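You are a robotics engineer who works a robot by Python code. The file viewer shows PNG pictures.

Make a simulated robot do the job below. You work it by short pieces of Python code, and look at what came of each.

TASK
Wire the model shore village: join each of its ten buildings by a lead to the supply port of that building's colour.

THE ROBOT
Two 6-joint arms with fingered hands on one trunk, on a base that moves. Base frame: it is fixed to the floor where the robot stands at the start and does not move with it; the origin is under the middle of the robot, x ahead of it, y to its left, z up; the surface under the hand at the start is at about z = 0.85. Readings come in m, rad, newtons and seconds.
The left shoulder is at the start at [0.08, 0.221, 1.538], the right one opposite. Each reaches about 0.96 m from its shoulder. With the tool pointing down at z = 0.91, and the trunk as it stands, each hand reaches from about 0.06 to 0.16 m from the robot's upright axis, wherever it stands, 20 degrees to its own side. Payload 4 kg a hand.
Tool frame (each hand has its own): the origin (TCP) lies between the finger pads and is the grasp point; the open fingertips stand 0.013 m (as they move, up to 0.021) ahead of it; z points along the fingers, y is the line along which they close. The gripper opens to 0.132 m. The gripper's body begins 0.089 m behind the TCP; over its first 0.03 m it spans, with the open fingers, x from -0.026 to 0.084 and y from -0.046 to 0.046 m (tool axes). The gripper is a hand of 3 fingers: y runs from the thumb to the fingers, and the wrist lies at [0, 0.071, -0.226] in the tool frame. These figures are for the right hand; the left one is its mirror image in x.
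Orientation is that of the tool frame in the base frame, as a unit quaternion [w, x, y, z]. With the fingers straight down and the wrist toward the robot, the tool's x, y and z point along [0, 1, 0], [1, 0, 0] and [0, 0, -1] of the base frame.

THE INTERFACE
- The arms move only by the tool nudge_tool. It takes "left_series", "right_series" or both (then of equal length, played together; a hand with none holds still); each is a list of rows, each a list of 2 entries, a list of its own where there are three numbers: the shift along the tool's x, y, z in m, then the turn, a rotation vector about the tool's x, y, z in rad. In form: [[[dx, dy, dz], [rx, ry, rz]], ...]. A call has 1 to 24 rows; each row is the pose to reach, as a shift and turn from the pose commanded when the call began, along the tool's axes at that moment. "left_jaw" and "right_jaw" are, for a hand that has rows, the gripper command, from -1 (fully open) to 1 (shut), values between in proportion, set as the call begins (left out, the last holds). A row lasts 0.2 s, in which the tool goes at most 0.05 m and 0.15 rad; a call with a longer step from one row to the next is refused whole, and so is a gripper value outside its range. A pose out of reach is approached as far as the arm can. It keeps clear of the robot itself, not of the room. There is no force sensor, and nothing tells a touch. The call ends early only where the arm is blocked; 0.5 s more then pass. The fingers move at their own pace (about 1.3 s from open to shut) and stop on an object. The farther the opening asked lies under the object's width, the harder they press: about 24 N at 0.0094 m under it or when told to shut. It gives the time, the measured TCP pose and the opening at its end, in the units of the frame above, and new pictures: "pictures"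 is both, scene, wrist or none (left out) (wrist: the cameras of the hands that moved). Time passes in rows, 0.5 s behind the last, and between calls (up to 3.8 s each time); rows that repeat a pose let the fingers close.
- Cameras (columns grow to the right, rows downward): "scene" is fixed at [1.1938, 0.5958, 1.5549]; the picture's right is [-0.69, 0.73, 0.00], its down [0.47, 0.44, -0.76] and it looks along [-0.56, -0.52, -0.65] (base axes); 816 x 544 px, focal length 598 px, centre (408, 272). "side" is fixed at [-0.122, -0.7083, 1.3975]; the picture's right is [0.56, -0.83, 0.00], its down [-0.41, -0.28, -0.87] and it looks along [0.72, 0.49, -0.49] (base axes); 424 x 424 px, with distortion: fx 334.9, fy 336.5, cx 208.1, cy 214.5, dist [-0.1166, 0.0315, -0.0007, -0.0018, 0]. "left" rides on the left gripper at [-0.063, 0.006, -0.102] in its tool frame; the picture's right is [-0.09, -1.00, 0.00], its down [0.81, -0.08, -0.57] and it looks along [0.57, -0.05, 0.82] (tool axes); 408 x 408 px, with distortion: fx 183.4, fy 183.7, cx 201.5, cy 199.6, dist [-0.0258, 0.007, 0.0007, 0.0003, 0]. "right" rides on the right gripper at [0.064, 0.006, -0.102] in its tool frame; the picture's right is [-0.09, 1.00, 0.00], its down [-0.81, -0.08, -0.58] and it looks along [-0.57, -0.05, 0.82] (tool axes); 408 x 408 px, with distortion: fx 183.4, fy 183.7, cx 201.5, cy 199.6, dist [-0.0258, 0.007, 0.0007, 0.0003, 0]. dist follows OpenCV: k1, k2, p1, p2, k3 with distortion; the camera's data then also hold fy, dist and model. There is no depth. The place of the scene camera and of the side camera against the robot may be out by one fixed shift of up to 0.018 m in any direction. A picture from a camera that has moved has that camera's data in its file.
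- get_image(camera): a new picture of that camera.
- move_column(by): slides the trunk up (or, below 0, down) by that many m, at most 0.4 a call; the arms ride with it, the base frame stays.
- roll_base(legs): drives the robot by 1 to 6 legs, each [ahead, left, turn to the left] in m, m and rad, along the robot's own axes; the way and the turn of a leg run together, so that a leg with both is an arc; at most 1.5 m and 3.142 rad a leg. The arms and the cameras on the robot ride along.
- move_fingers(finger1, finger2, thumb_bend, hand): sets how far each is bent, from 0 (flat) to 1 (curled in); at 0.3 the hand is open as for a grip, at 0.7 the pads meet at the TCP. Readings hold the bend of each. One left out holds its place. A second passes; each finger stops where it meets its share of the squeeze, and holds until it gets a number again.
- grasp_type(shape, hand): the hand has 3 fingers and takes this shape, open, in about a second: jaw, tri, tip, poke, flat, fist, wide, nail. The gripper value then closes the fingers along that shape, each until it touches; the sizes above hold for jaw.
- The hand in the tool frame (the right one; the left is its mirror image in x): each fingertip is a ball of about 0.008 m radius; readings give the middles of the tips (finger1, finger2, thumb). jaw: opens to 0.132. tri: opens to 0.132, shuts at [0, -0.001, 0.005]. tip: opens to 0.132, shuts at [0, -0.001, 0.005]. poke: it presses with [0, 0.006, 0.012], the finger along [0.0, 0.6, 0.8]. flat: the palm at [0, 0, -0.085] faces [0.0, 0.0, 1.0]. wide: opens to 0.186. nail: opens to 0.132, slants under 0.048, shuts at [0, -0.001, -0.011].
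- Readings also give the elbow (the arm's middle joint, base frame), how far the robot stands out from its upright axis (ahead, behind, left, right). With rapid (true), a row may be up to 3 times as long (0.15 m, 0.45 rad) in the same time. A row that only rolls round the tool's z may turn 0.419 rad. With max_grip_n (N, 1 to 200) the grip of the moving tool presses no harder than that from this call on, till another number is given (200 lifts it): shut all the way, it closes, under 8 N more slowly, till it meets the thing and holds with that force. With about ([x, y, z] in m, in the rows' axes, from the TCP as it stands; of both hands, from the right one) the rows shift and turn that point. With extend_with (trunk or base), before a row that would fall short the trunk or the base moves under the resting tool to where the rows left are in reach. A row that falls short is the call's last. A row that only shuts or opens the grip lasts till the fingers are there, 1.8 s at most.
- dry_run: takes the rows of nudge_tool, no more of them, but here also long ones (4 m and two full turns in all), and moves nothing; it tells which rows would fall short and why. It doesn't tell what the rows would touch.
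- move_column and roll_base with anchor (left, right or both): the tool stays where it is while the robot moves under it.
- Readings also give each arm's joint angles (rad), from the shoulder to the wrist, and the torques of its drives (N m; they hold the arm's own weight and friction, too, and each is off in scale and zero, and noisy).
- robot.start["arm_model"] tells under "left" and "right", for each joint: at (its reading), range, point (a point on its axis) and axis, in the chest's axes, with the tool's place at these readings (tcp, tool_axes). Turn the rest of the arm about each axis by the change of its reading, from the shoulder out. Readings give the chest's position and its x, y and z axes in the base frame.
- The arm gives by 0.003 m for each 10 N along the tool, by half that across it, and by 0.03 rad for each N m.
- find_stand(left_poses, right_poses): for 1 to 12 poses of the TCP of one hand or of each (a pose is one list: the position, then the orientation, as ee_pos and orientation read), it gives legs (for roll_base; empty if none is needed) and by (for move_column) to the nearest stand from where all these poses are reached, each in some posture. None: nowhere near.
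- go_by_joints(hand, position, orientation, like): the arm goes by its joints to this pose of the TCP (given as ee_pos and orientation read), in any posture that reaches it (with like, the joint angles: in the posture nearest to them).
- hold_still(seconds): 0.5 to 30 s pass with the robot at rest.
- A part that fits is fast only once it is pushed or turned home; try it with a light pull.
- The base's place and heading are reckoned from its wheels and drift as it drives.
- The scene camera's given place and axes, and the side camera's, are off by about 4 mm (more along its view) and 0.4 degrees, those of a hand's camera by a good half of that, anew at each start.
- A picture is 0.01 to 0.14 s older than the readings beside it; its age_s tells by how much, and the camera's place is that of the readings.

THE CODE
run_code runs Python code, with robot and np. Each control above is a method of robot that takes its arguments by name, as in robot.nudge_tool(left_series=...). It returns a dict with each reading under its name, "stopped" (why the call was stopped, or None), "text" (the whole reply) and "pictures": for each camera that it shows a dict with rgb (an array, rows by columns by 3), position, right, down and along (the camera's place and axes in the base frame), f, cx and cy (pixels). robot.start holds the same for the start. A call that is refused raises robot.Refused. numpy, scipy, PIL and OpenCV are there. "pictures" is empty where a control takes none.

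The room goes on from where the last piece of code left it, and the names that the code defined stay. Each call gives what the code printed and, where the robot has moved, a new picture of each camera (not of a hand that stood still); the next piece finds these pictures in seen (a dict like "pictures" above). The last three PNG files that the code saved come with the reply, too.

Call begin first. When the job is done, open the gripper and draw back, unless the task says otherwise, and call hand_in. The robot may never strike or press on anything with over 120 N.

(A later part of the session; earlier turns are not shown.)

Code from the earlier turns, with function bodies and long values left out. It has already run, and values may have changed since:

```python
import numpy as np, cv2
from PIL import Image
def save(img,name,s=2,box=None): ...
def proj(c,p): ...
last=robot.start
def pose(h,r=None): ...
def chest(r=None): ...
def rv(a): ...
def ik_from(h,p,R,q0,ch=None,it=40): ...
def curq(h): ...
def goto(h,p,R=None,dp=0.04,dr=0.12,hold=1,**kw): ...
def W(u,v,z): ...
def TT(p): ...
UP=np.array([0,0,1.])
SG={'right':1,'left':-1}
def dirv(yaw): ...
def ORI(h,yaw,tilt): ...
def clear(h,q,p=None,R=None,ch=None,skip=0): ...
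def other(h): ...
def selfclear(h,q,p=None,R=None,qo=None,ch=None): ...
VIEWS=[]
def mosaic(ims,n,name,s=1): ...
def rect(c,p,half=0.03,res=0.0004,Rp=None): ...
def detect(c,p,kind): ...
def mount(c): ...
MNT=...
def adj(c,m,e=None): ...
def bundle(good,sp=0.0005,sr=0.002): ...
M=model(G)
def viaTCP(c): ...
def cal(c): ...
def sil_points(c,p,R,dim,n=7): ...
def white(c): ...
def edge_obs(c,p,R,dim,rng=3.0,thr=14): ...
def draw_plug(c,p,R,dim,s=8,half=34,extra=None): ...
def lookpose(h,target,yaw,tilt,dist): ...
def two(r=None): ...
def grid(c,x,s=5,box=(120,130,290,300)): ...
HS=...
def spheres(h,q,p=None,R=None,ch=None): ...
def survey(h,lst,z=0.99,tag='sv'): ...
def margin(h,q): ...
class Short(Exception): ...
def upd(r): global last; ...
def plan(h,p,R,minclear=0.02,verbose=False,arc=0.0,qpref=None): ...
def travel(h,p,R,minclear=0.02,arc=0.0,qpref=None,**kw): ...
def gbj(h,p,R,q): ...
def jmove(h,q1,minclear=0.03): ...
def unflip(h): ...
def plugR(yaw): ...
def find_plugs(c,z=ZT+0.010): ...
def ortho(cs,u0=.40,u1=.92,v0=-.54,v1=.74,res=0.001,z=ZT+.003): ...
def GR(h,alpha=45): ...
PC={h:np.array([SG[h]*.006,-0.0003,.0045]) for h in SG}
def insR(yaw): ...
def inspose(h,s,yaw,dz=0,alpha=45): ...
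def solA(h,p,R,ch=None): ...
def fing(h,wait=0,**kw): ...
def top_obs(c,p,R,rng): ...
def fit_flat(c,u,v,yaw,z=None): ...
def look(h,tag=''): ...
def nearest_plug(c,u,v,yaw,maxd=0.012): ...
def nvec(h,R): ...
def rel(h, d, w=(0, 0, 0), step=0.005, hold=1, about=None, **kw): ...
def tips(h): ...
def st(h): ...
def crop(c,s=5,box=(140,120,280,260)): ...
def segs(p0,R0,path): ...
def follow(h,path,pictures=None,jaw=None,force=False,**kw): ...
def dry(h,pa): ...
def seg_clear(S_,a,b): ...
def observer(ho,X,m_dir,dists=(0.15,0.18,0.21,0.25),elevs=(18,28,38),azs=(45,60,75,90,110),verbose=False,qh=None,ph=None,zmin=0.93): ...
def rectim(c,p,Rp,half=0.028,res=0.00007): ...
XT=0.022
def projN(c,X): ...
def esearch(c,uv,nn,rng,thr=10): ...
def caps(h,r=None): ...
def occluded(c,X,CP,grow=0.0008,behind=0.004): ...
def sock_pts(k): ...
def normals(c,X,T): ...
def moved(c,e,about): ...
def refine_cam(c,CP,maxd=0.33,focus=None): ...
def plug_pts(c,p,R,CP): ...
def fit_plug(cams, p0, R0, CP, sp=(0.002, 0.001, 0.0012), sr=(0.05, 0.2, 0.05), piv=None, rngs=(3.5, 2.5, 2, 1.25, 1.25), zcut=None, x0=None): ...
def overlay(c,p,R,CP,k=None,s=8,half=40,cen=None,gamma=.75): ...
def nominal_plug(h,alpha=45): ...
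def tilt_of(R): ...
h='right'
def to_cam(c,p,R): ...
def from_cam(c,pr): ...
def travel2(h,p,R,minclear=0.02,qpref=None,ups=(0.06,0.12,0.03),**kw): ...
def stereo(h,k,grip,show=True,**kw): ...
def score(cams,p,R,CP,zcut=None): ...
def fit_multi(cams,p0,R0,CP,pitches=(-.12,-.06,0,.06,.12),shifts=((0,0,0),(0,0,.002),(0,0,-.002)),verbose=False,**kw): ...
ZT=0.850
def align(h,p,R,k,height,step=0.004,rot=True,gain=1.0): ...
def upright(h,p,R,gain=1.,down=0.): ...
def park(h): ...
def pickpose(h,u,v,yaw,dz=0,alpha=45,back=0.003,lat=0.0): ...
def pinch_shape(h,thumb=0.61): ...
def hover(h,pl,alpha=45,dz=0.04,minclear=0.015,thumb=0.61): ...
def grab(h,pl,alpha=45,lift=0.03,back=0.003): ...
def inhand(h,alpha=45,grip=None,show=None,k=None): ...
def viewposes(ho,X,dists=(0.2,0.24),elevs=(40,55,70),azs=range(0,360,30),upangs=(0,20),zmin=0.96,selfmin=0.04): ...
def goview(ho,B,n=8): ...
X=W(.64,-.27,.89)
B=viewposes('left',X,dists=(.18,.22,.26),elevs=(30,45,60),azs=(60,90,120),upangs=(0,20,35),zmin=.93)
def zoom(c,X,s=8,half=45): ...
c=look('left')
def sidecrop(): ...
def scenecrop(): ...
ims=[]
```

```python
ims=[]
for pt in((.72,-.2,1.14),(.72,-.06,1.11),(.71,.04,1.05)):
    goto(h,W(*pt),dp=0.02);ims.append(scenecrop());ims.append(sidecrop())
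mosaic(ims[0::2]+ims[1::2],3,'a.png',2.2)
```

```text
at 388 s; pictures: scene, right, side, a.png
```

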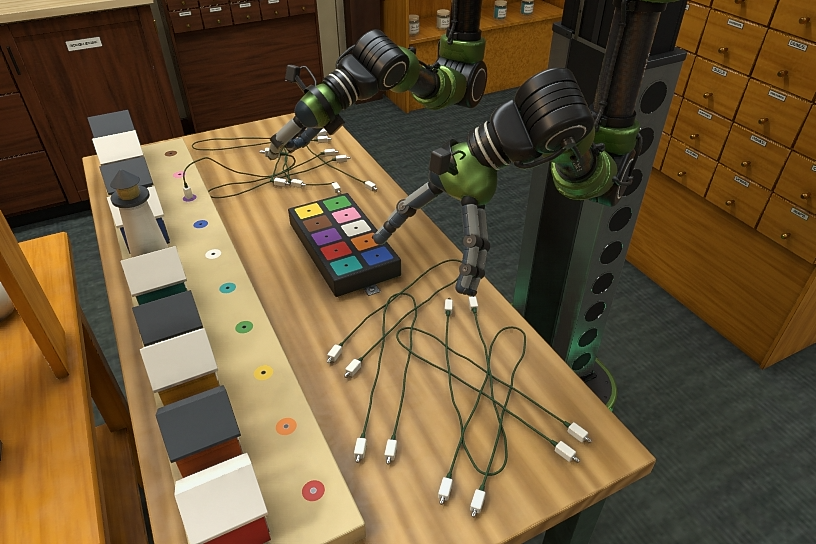

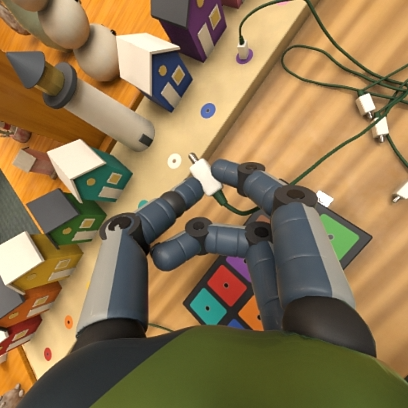

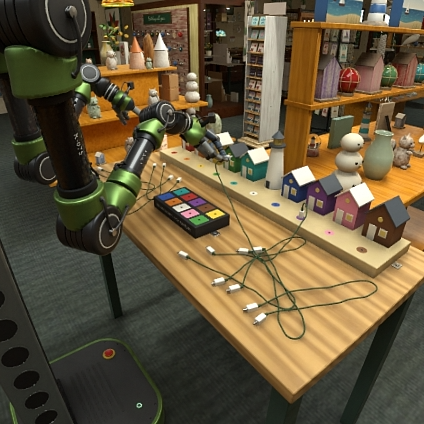

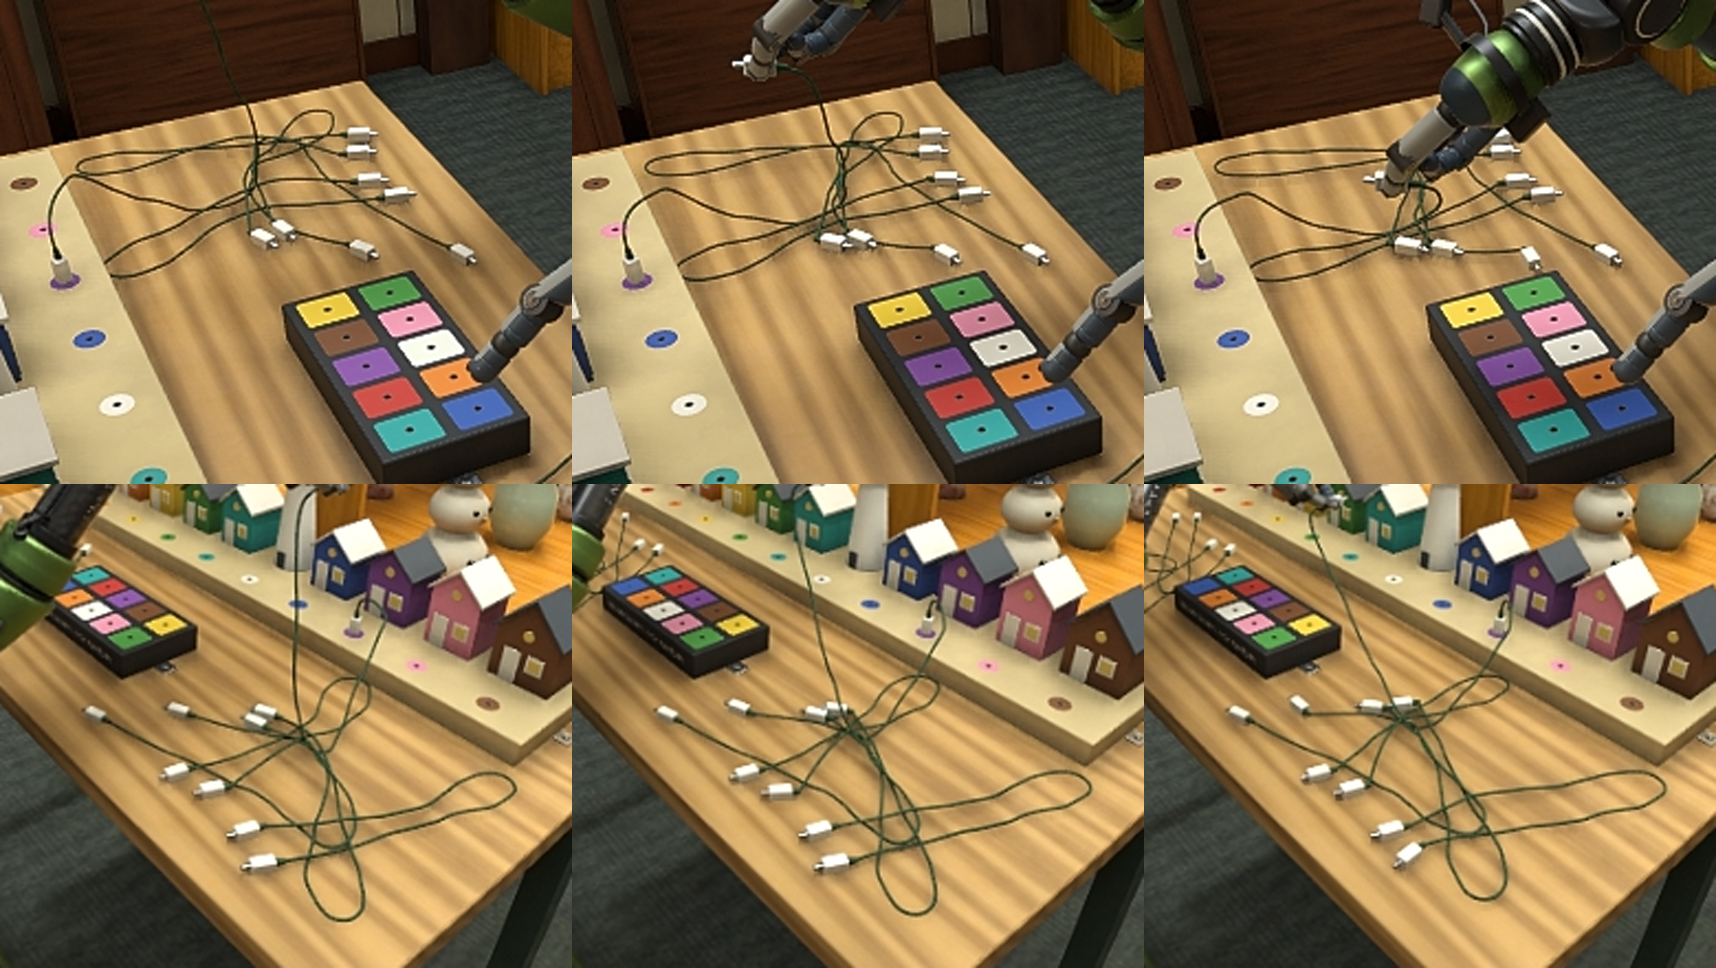

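```python
def inspose(h,s,yaw,dz=0,alpha=45):
    R=insR(yaw)@GR(h,alpha).T;return s+UP*(.015+dz)-R@PC[h],R
k='Ppurple'
p,R=inspose(h,M[k]+W(.01,-.04,0),210,dz=0.10)
travel(h,p,R,qpref=solA(h,p,R))
p,R=inspose(h,M[k],210,dz=0.025);goto(h,p,R,dp=.015)
c,p,R,inf=inhand(h,k=k);print(TT(p+R[:,0]*XT-M[k])*1000)
mosaic([overlay(c,p,R,caps(h),k,7,55)],1,'a.png');mosaic([scenecrop(),sidecrop()],2,'b.png',3)
```

```text
inhand [ 0.0009 -0.0002 -0.0036 -0.0663 -0.1945 -0.0701] score 0.83 [103] tilt [-8.7543 -7.2291]
[ 0.8932  1.4894 15.8351]
at 403 s; pictures: scene, right, side, a.png, b.png
```

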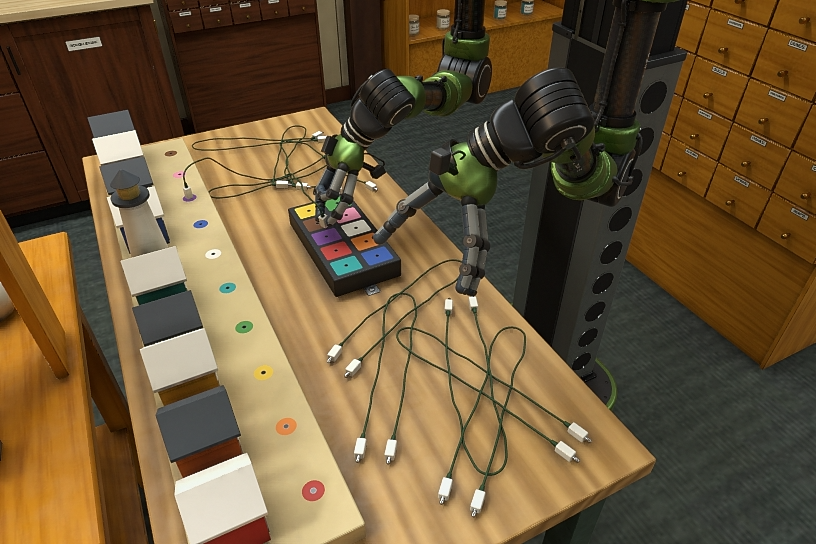

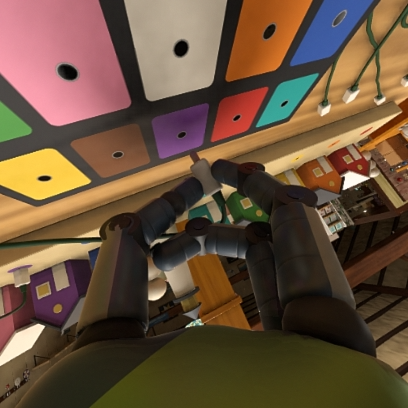

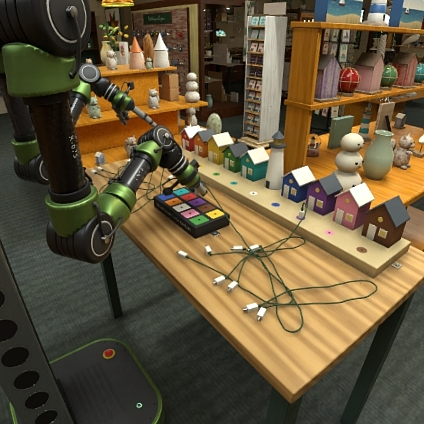

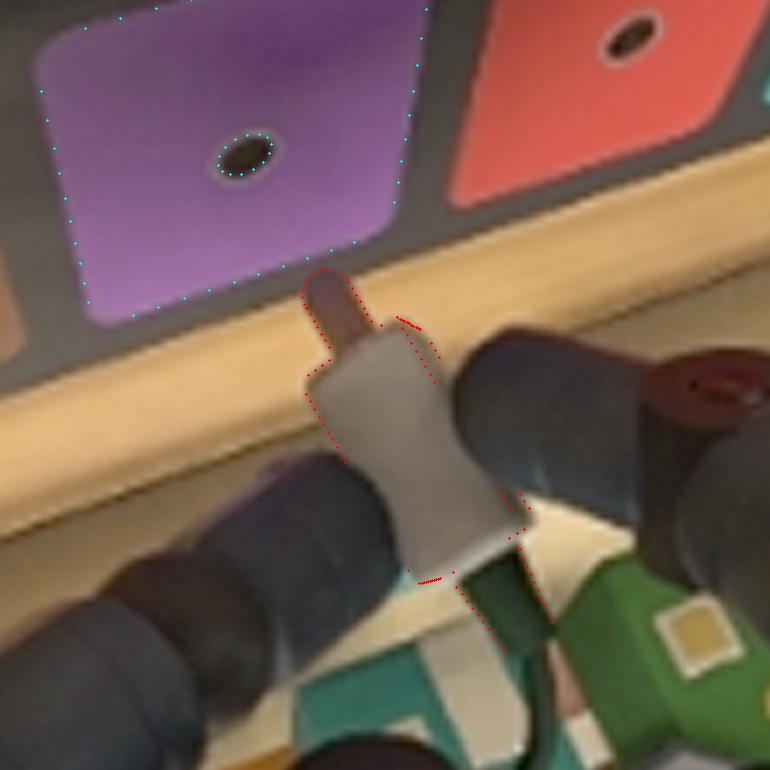

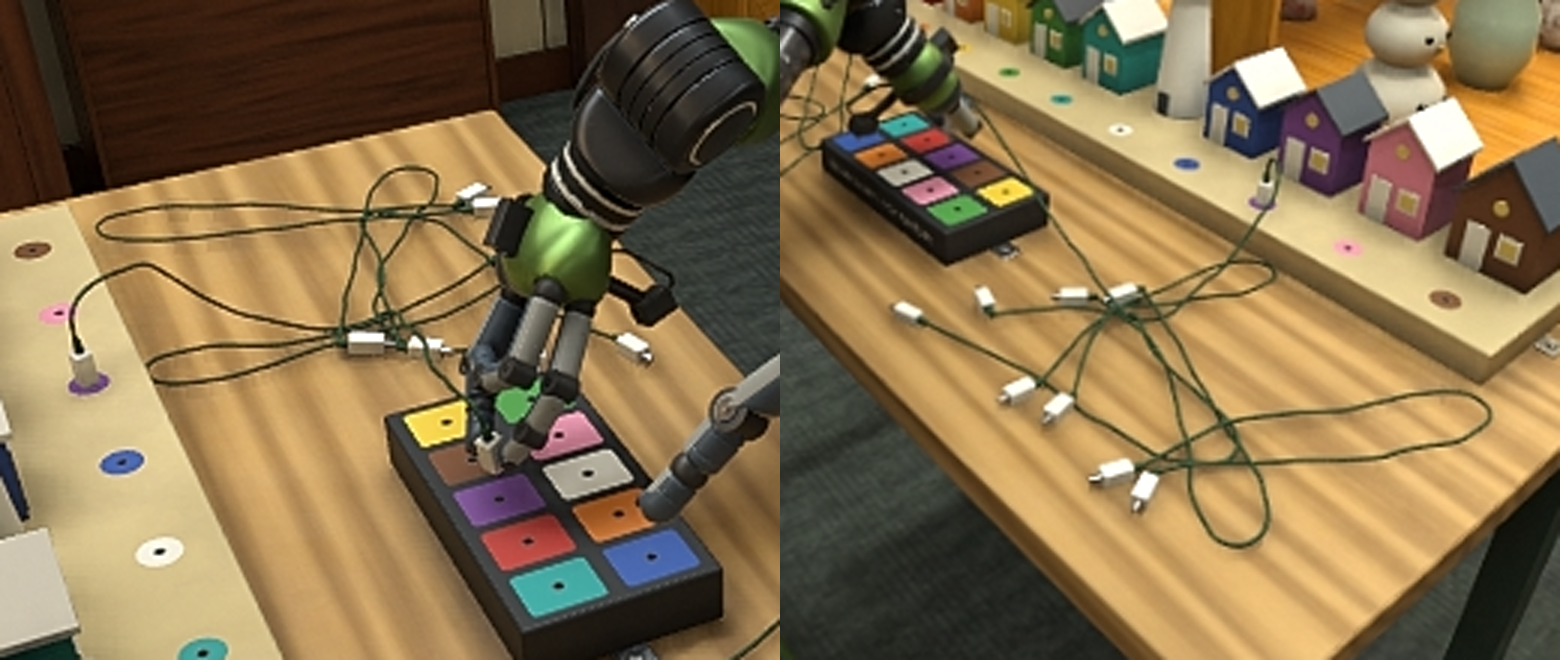

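```python
GRIP=to_cam(c,p,R)
fing('left',finger1=.45,finger2=.45,thumb_bend=.45,wait=.5)
B=observer('left',M[k]+UP*.02,dirv(210),verbose=True,zmin=0.915);goview('left',B)
def stereo2(h,k,grip,**kw):
    CP=caps('right')+caps('left')
    c,e1,n1=refine_cam(look(h),CP,focus=k);o,e2,n2=refine_cam(look(other(h)),CP,focus=k)
    p0,R0=from_cam(c,grip);p,R,inf=fit_multi([c,o],p0,R0,CP,sp=(.002,.001,.003),sr=(.08,.2,.05),pitches=(-.1,0,.1),shifts=((0,0,0),(0,0,.002),(0,0,-.002),(0,0,.004)),**kw)
    print('cams',n1,n2,'fit',inf['x'],inf['n'],'score %.2f'%inf['score'],'tilt',tilt_of(R),'tip',TT(p+R[:,0]*XT-M[k])*1000)
    mosaic([overlay(c,p,R,CP,k,8,48),overlay(o,p,R,CP,k,12,32,cen=p+R[:,0]*.003)],2,'a.png')
    return c,o,p,R
c,o,p,R=stereo2(h,k,GRIP)
```

```text
1.99 (0.18, 18, -110, 35, 30, np.float64(0.31), 0.049, 0.029)
2.04 (0.21, 18, -90, 35, 30, np.float64(0.35), 0.0587, 0.04)
2.07 (0.21, 18, -110, 35, 30, np.float64(0.27), 0.0583, 0.049)
2.23 (0.21, 18, -110, 18, 30, np.float64(0.29), 0.0277, 0.044)
2.24 (0.18, 28, -110, 18, 30, 0.28, 0.0293, 0.025)
view (0.18, 18, -110, 35, 30, np.float64(0.31), 0.049, 0.029)
cams 293 285 fit [-0.0008 -0.0006  0.0023  0.0488 -0.0248 -0.0049] [94, 122] score 0.70 tilt [-10.1326  -7.6366] tip [-1.5746  0.3125 17.0693]
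at 409 s; pictures: scene, left, side, a.png
```

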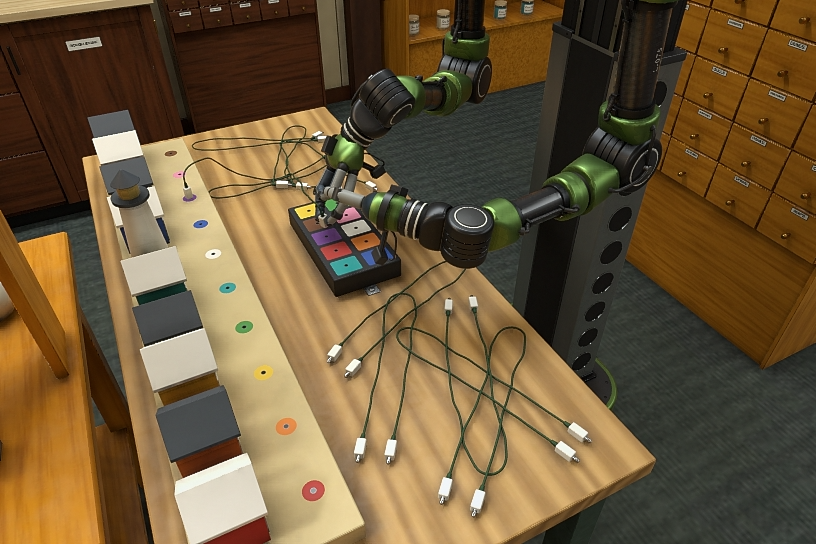

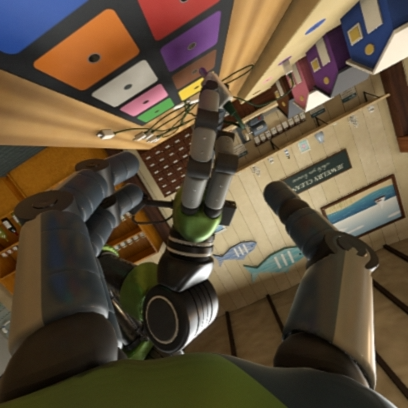

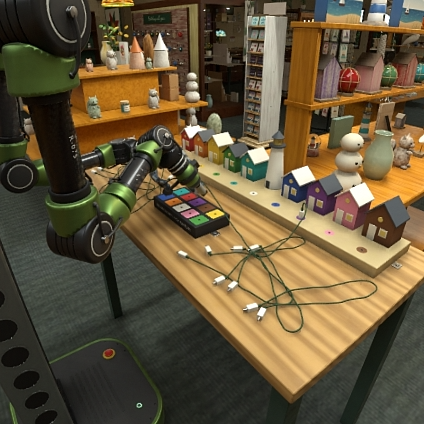

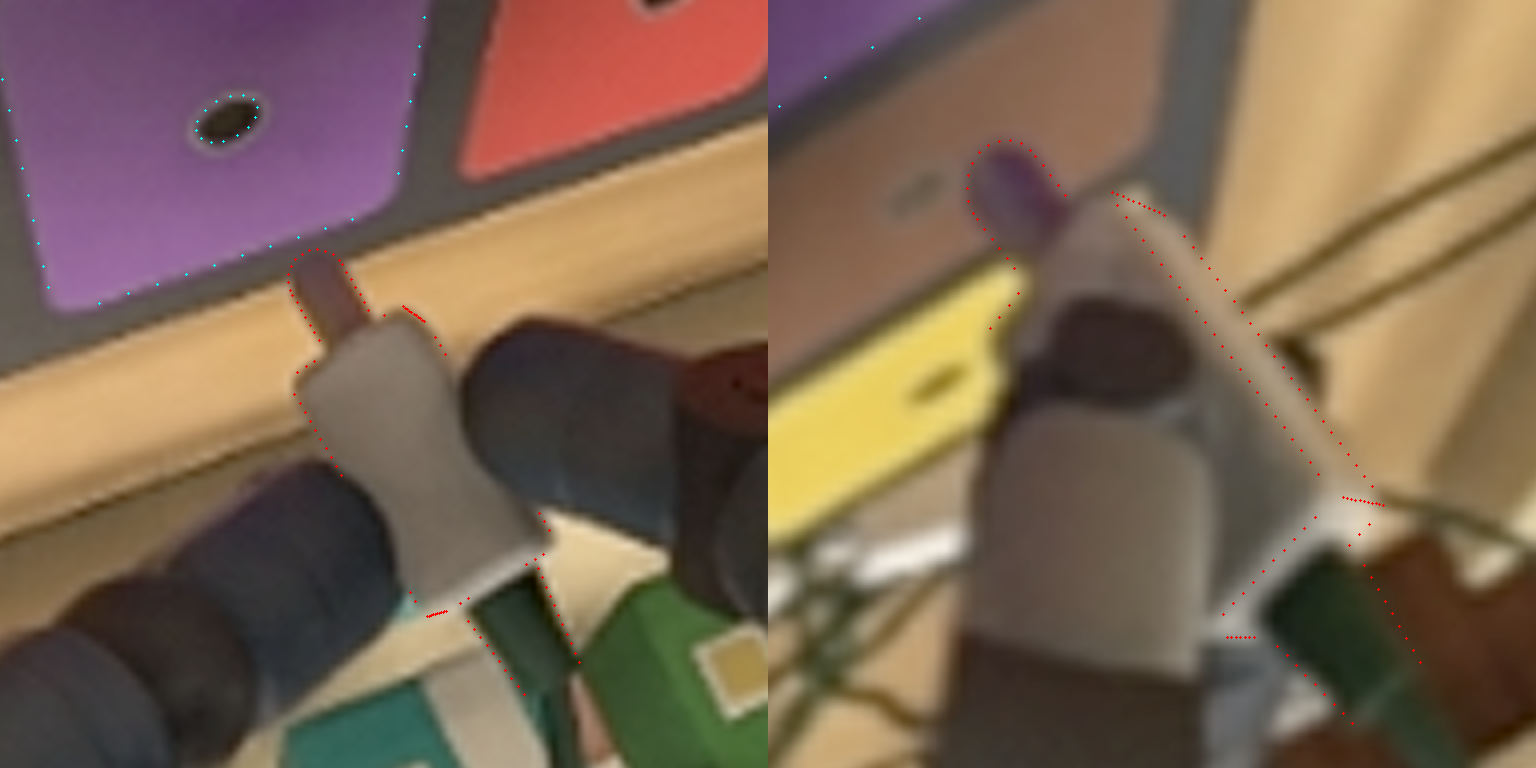

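```python
SETS=[]
def keep(c,o,p,R): SETS.append((c,o,p,R,caps('right')+caps('left'),h))
keep(c,o,p,R)
def track(h,k,g,two=True,verbose=True,**kw):
    CP=caps('right')+caps('left');c,e1,n1=refine_cam(look(h),CP,focus=k);cams=[c];o=None
    if two: o,e2,n2=refine_cam(look(other(h)),CP,focus=k);cams.append(o)
    a=dict(sp=(.001,.0007,.0006 if two else .00015),sr=(.02,.06,.03),rngs=(2.25,1.5,1.25),zcut=M[k][2],piv=np.array([-.003,0,.0025]));a.update(kw)
    p,R,inf=fit_plug(cams,*from_cam(c,g),CP,**a)
    if verbose: print('tip',(TT(p+R[:,0]*XT-M[k])*1000).round(2),'tilt',tilt_of(R).round(1),'dx',(inf['x']*[1e3,1e3,1e3,57,57,57]).round(1),'rms %.2f'%inf['rms'],'tq',np.array(last[h+'_joint torques'])[[1,3,4,5]])
    return c,o,p,R
g=to_cam(c,p,R);align(h,p,R,k,0.006);c,o,p,R=track(h,k,g);keep(c,o,p,R)
g=to_cam(c,p,R);align(h,p,R,k,0.002);c,o,p,R=track(h,k,g);keep(c,o,p,R)
CP=caps('right')+caps('left');mosaic([overlay(c,p,R,CP,k,8,48),overlay(o,p,R,CP,k,12,32,cen=p+R[:,0]*.008)],2,'a.png')
print(clear(h,curq(h),*pose(h),skip=3),selfclear(h,curq(h)))
```

```text
tip [-0.04  0.06  6.79] tilt [-0.3 -0.7] dx [-0.2 -0.1  0.3  0.1 -0.2  0.5] rms 0.40 tq [ 6.85  6.34 -0.73  0.84]
tip [-0.32 -0.06  1.72] tilt [-0.2 -0.1] dx [-0.1  0.  -0.  -0.1 -0.1 -0.1] rms 0.33 tq [ 6.93  5.8  -0.77  0.81]
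(0.021, 'box', 5) 0.025
at 411 s; pictures: scene, right, side, a.png
```

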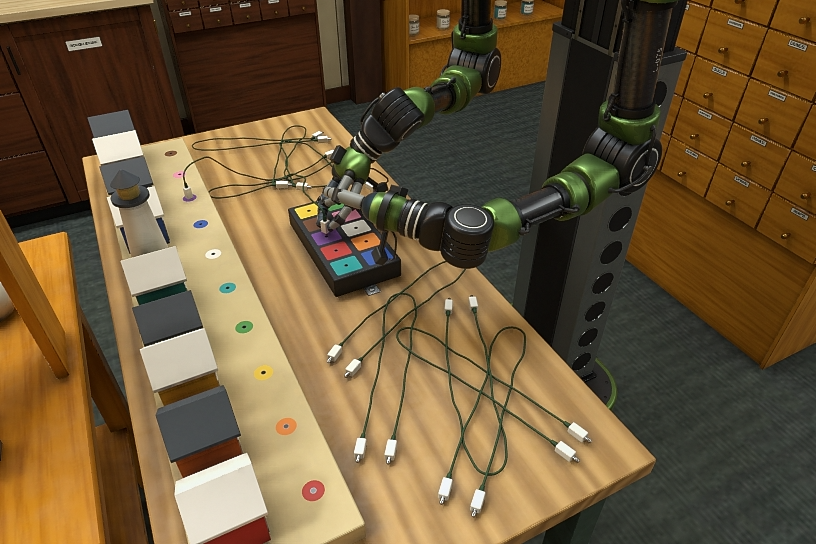

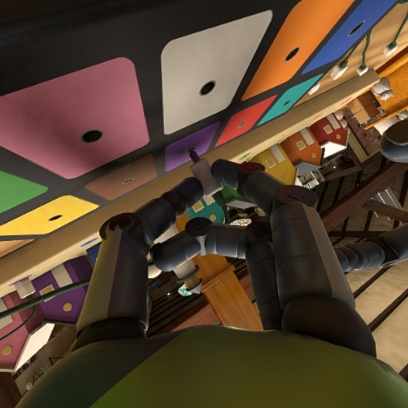

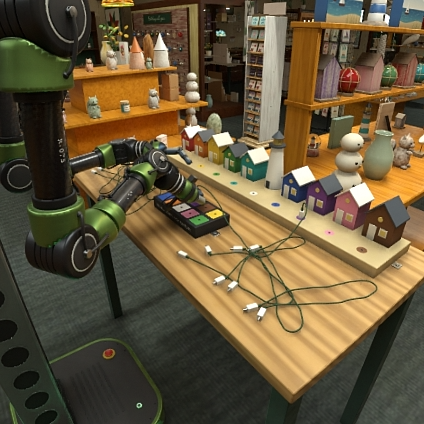

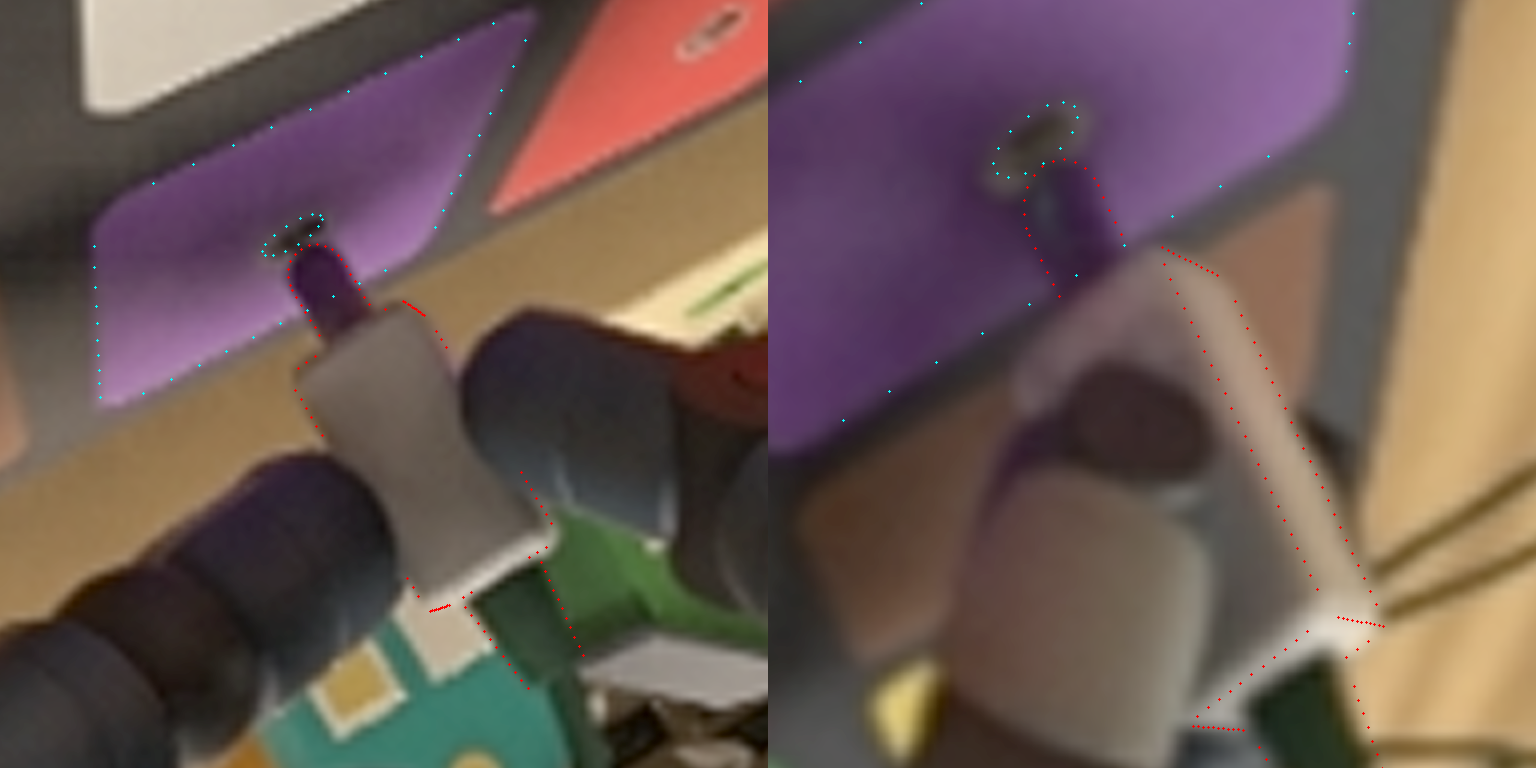

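```python
def push(h,k,c,p,R,two=True,maxover=0.013,first=-0.0035):
    z0=(p+R[:,0]*XT-M[k])[2];g=to_cam(c,p,R);align(h,p,R,k,first,rot=False,gain=0.8,step=.0015);cmd=first
    c,o,p,R=track(h,k,g,two)
    while True:
        z=(p+R[:,0]*XT-M[k])[2];off=np.linalg.norm((p+R[:,0]*XT-M[k])[:2])
        if z<-0.0086: return True,c,o,p,R,z-cmd
        if np.hypot(*tilt_of(R))>9 or z-cmd>maxover or (z>-0.002 and z-cmd>.003): return False,c,o,p,R,z-cmd
        g=to_cam(c,p,R);upright(h,p,R,gain=1.0,down=.003);cmd-=.003;c,o,p,R=track(h,k,g,two)
ok,c,o,p,R,over=push(h,k,c,p,R);print(ok,over)
CP=caps('right')+caps('left');mosaic([overlay(c,p,R,CP,k,8,48),overlay(o,p,R,CP,k,12,32,cen=p+R[:,0]*.008)],2,'a.png')
```

```text
tip [-0.06  0.07 -2.33] tilt [ 0.1 -0.8] dx [ 0.  -0.2  0.2 -0.2 -0.2  0.7] rms 0.37 tq [ 5.91  5.49 -0.59  0.52]
tip [-0.16 -0.12 -3.28] tilt [-0.  -0.7] dx [-0.3 -0.3  0.1 -0.2 -0.2 -0.1] rms 0.39 tq [ 4.76  4.19 -0.46  0.31]
tip [-0.05  0.01 -4.7 ] tilt [ 2.7 -1.5] dx [-0.9 -0.8 -0.   0.7  1.8  2. ] rms 0.41 tq [ 3.33  3.05 -0.44  0.03]
tip [-0.15  0.12 -5.99] tilt [ 2.  -2.6] dx [-0.4 -0.9  0.1  0.7 -1.2  0.7] rms 0.37 tq [ 3.7   1.16 -0.24 -0.3 ]
tip [ 0.09  0.16 -9.8 ] tilt [ 1.8 -1.7] dx [-0.2 -0.4 -0.   0.9  0.3 -0.8] rms 0.42 tq [ 3.38  2.   -0.51 -0.11]
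True 0.005701790204964793
at 415 s; pictures: scene, right, side, a.png
```

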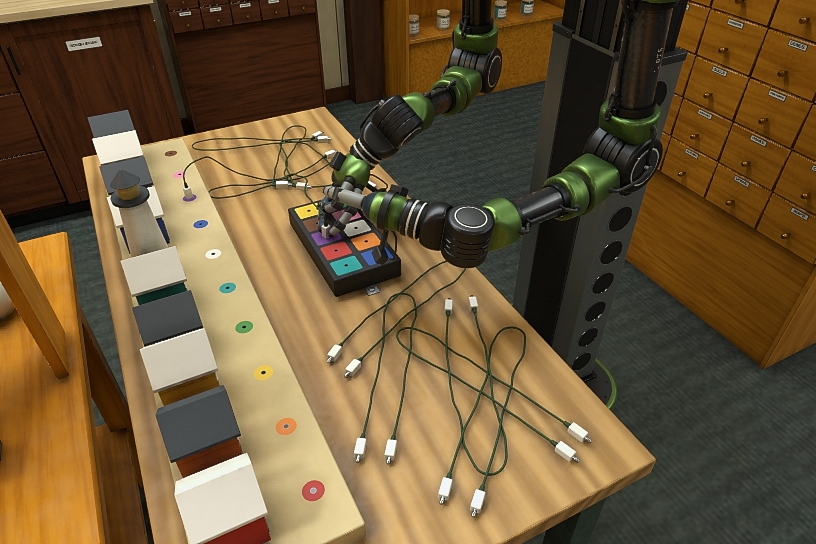

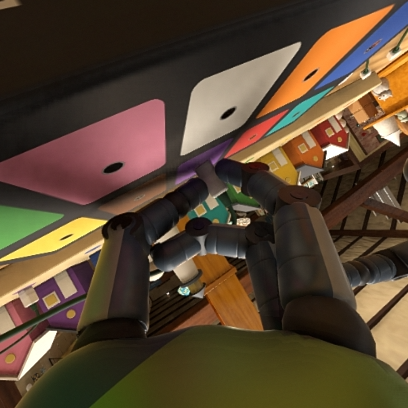

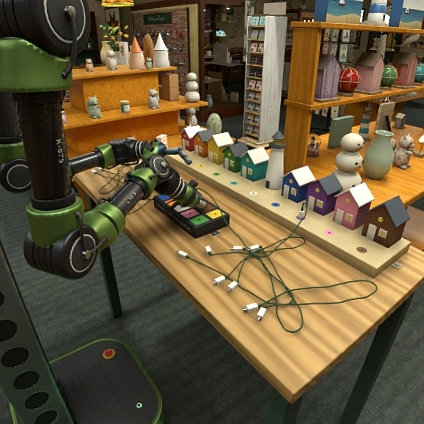

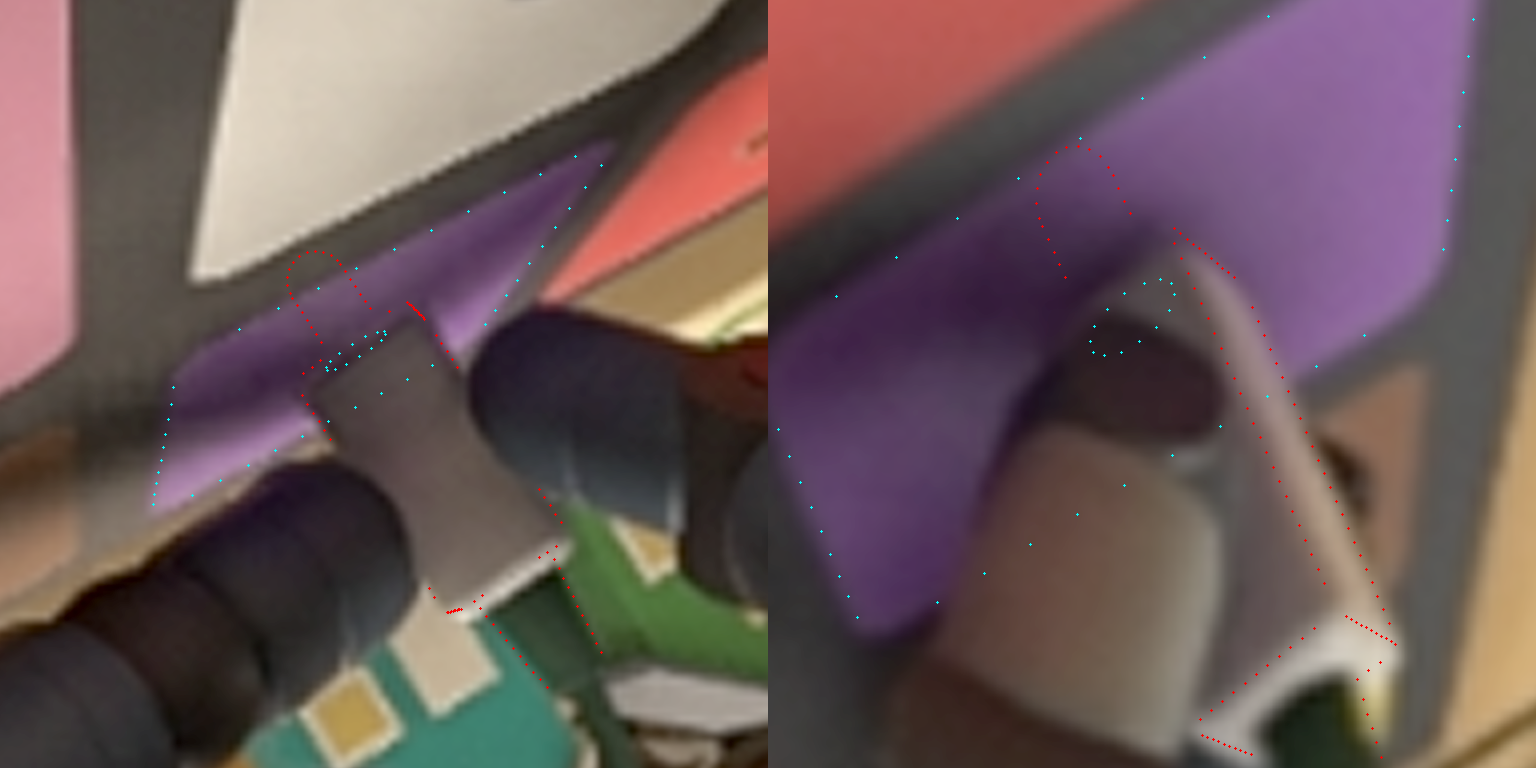

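```python
def release(h,k,c,p,R,over,two=True):
    g=to_cam(c,p,R);rel(h,UP*(over+.002),step=.002);c,o,p,R=track(h,k,g,two)
    z=(p+R[:,0]*XT-M[k])[2]
    if z>-0.0083: print('NOT HELD',z);return False,c,o,p,R
    tb=last[h+'_bend'][2];fing(h,finger1=0.60,thumb_bend=min(0.675,tb-.035));st(h)
    return True,c,o,p,R
def backoff(h,d,dist=0.05,up=0.015):
    n=nvec(h,pose(h)[1]);n[2]=0
    rel(h,UP*.004-n*.002,step=.004,hold=0);rel(h,d*dist+UP*up,step=.01)
ok,c,o,p,R=release(h,k,c,p,R,over)
if ok:
    backoff(h,dirv(210));i1=look(h)['rgb'];i2=look('left')['rgb']
    rel('left',W(-.02,.08,.06),step=.03);park('left')
    rel(h,dirv(200)*.06+UP*.03,step=.015);mosaic([i1,i2,look(h)['rgb']],3,'a.png',1.4)
```

```text
tip [-0.02  0.34 -8.74] tilt [-1.4 -0.9] dx [ 0.6  0.9 -0.4  0.  -2.1 -2.3] rms 0.42 tq [ 8.95  8.1  -1.18  1.19]
[0.6556 0.091  0.9119] f1 [0.6458 0.1167 0.9109] [0.0119 0.024  0.006 ] [ 1.4   6.52  6.43 -0.64  0.73  0.15]
at 426 s; pictures: scene, right, left, side, a.png
```

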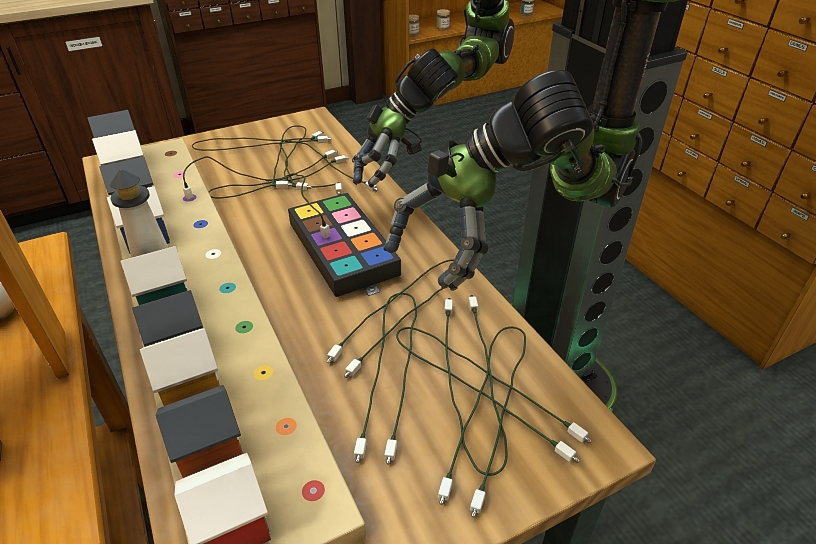

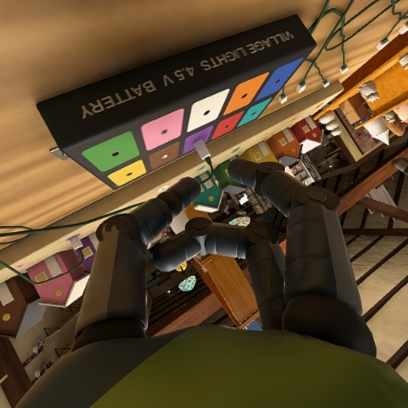

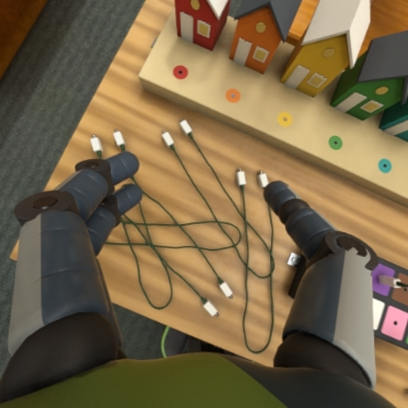

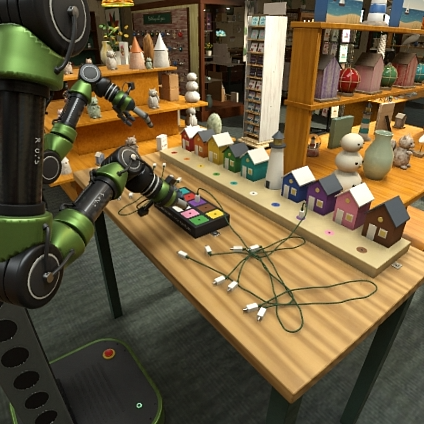

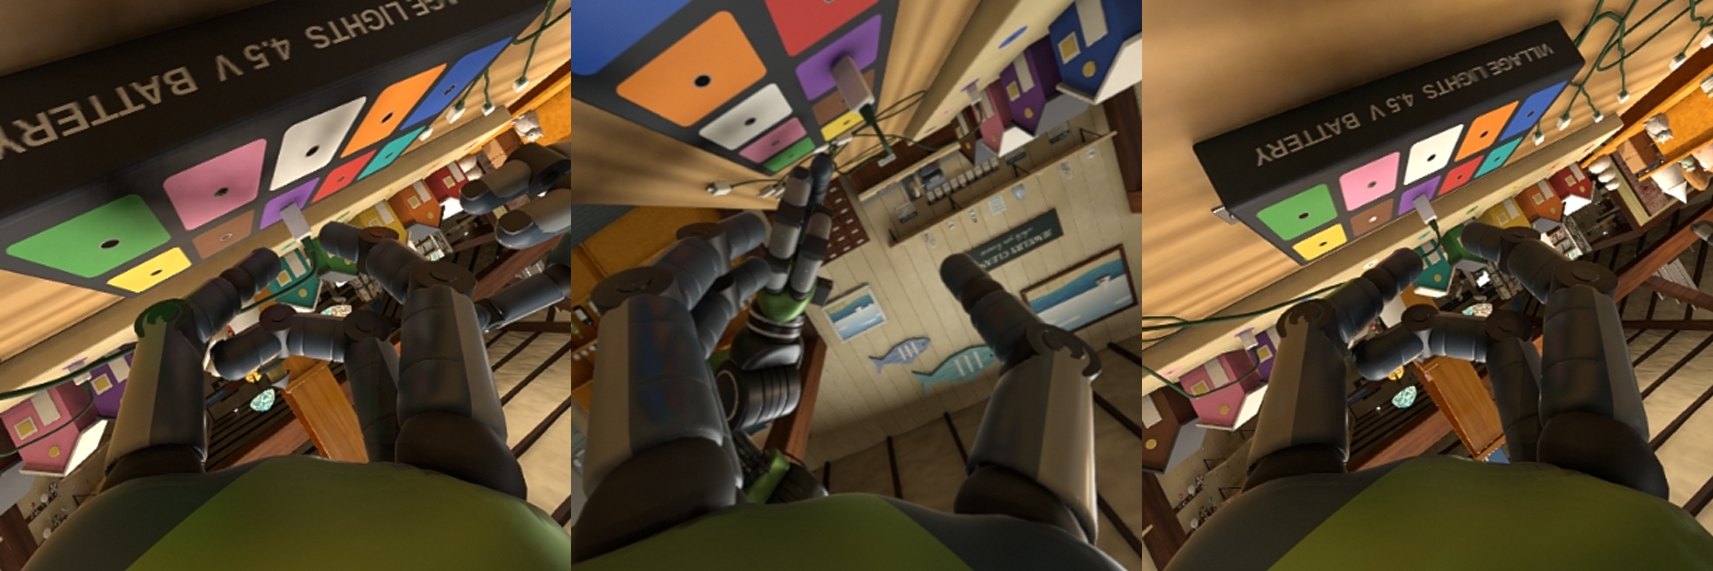

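```python
def seatfit(cams,k,CP,yaws=range(0,90,15),zs=(-.0095,-.008),verbose=True):
    res=[]
    for y in yaws:
        for z in zs:
            R0=insR(y);p0=M[k]+UP*(XT+z)
            p,R,inf=fit_plug(cams,p0,R0,CP,sp=(.003,.0004,.0004),sr=(.2,.04,.04),piv=np.array([.014,0,0]),zcut=M[k][2],rngs=(2,1.25,1.25))
            res.append((score(cams,p,R,CP,M[k][2]),p,R))
    res.sort(key=lambda a:-a[0]);s,p,R=res[0]
    if verbose: print(k,'tip',(TT(p+R[:,0]*XT-M[k])*1000).round(2),'tilt',tilt_of(R).round(1),'score %.2f'%s,[round(float((a[1]+a[2][:,0]*XT-M[k])[2]*1000),1) for a in res[:4]])
    return p,R,s
cams=[refine_cam(cal(v),[],focus=k)[0] for v in VIEWS[-3:-1]];p,R,s=seatfit(cams,k,[])
mosaic([overlay(cams[0],p,R,[],k,12,32),overlay(cams[1],p,R,[],k,12,32)],2,'a.png')
rel(h,UP*.10+W(.02,-.03,0),step=.025);park('right')
```

```text
Ppurple tip [-0.04  0.06 -9.25] tilt [-2.7  0.7] score 0.71 [-9.3, -9.2, -9.2, -9.0]
Traceback (most recent call last):
  File "code38", line 3, in travel2
    try: return travel(h,p,R,minclear,qpref=qpref,**kw)
                ~~~~~~^^^^^^^^^^^^^^^^^^^^^^^^^^^^^^^^^
  File "code21", line 39, in travel
    r=follow(h,pa+[pa[-1]],force=True,**kw)
  File "code32", line 18, in follow
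    r=upd(robot.nudge_tool(**a))
  File "code21", line 13, in upd
    if 'out of reach' in l: raise Short(l)
                            ^^^^^^^^^^^^^^
Short: right hand out of reach, approached as far as the arm can: row 1 (row 1: joint 3 at its end (1 is at the shoulder); short by 0.018 m and 0.07 rad)
at 428 s; pictures: scene, right, side, a.png
```

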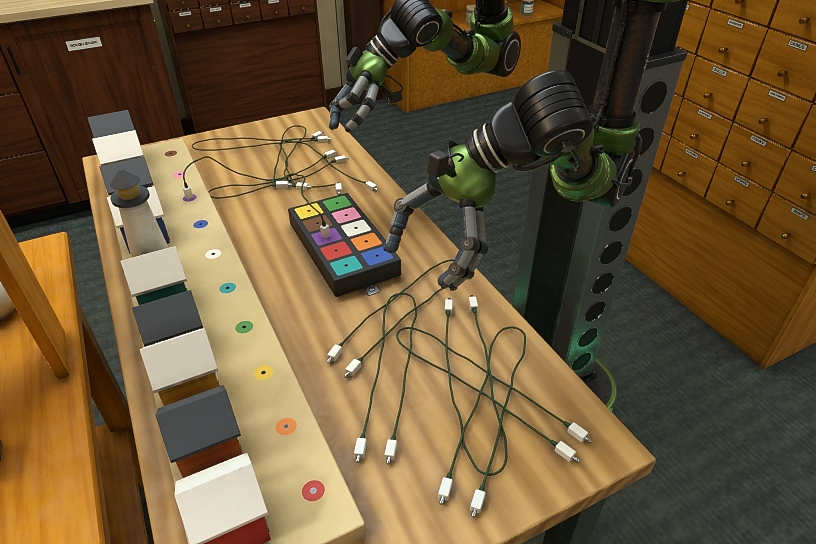

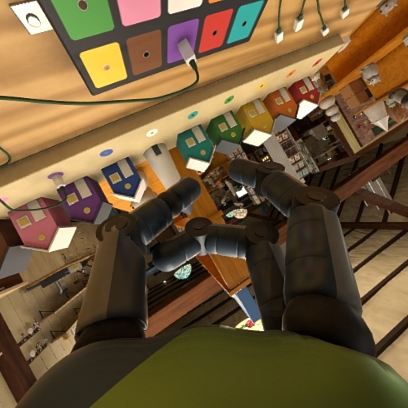

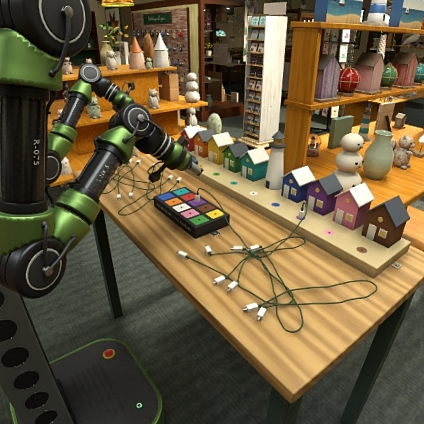

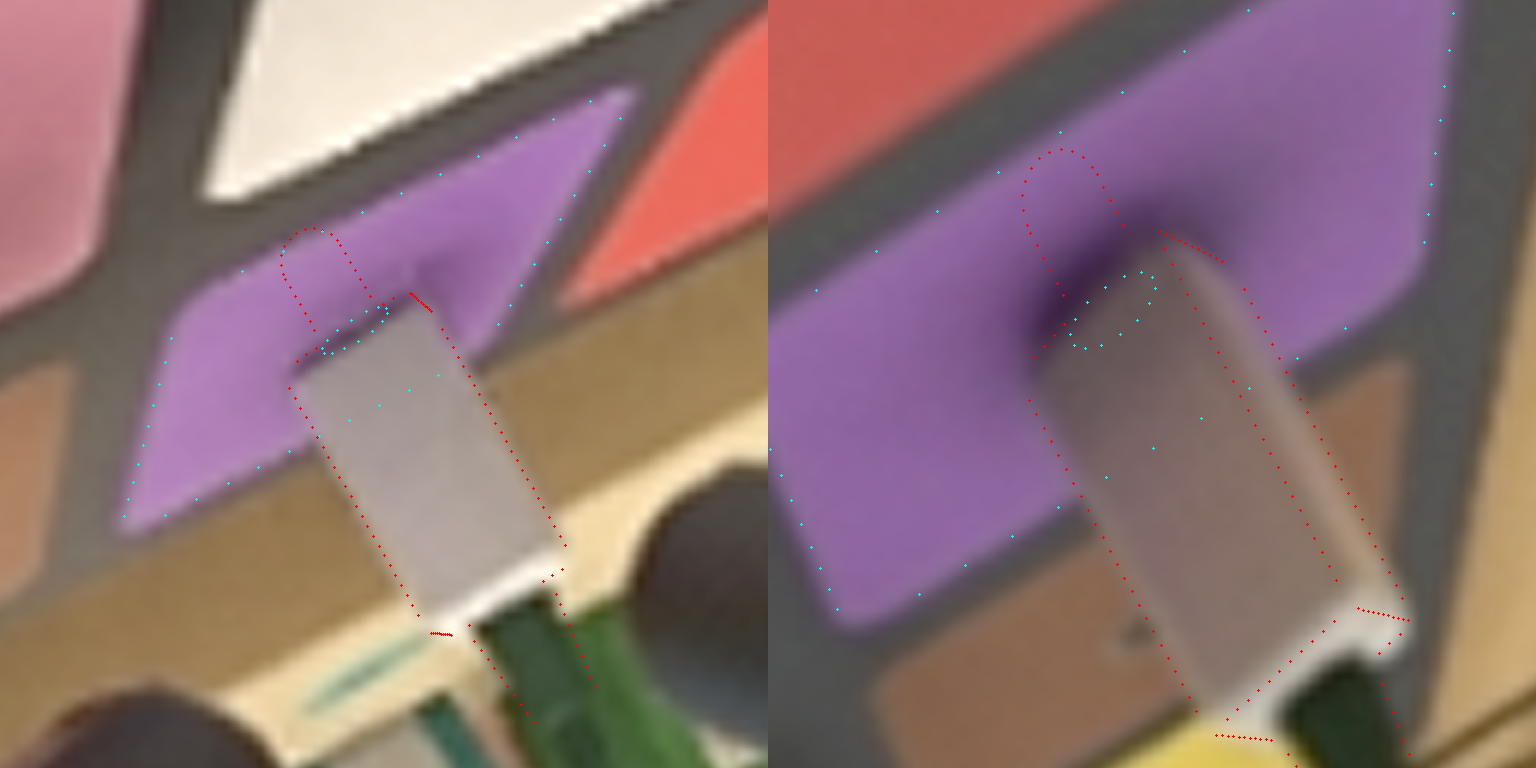

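```python
goto(h,pose(h)[0]+W(.10,-.10,.02),force=True);park('right')
upd(robot.move_column(by=0.15));print(last['chest position'],last['trunk travel left (down, up)'])
upd(robot.grasp_type(shape='wide',hand='right'))
p,R=lookpose(h,W(.61,-.24,ZT),-20,35,.27);travel2(h,p,R)
c=look(h);f=sorted(find_plugs(c,ZT+.012),key=lambda a:a[1])
save(c['rgb'],'a.png',4,(50,50,360,340))
def pickreach(pl,hs=('right','left'),alphas=(45,55,70,90),ch=None):
    s='%.3f %.3f %5.0f'%tuple(pl)
    for h in hs:
        s+=' | '+h[0]
        for a in alphas:
            p,R=pickpose(h,*pl,alpha=a);q=solA(h,p,R,ch);s+='   -- ' if q is None else ' %5.2f'%margin(h,q)
    print(s)
for pl in f+[(0.5272,0.3386,-121.6),(0.4859,0.3515,-112.2),(.74,.35,35),(.726,.39,34),(.772,.528,55),(.4929,.6404,107)]: pickreach(pl)
```

```text
[0.1756, 0.0423, 1.5673] [-0.821, 0.019]
0.502 -0.493   174 | r   --    --    --   0.75 | l   --    --    --    -- 
0.513 -0.353  -154 | r   --   0.50  0.62  0.86 | l   --    --    --    -- 
0.508 -0.328   162 | r   --    --   0.21  0.38 | l   --    --    --    -- 
0.519 -0.250  -166 | r   --   0.25  0.32  0.36 | l   --    --    --    -- 
0.507 -0.215   175 | r   --   0.10  0.12  0.32 | l   --    --    --    -- 
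0.663 -0.167   166 | r   --    --    --   0.28 | l   --    --    --    -- 
0.624 -0.142   139 | r   --    --    --   0.08 | l   --    --    --    -- 
0.557 -0.098    73 | r  0.01  0.03  0.08  0.12 | l   --    --    --   0.58
0.527 0.339  -122 | r   --    --    --    --  | l   --  -0.09 -0.13 -0.03
0.486 0.351  -112 | r   --    --    --    --  | l -0.10 -0.19 -0.16 -0.04
0.740 0.350    35 | r   --    --    --    --  | l  0.39  0.23  0.68  0.69
0.726 0.390    34 | r   --    --    --    --  | l -0.12  1.14  0.94  0.82
0.772 0.528    55 | r   --    --    --    --  | l  0.29  0.46  0.63  0.55
0.493 0.640   107 | r   --    --    --    --  | l  1.04  0.80  0.31 -0.04
at 442 s; pictures: scene, right, left, side, a.png
```

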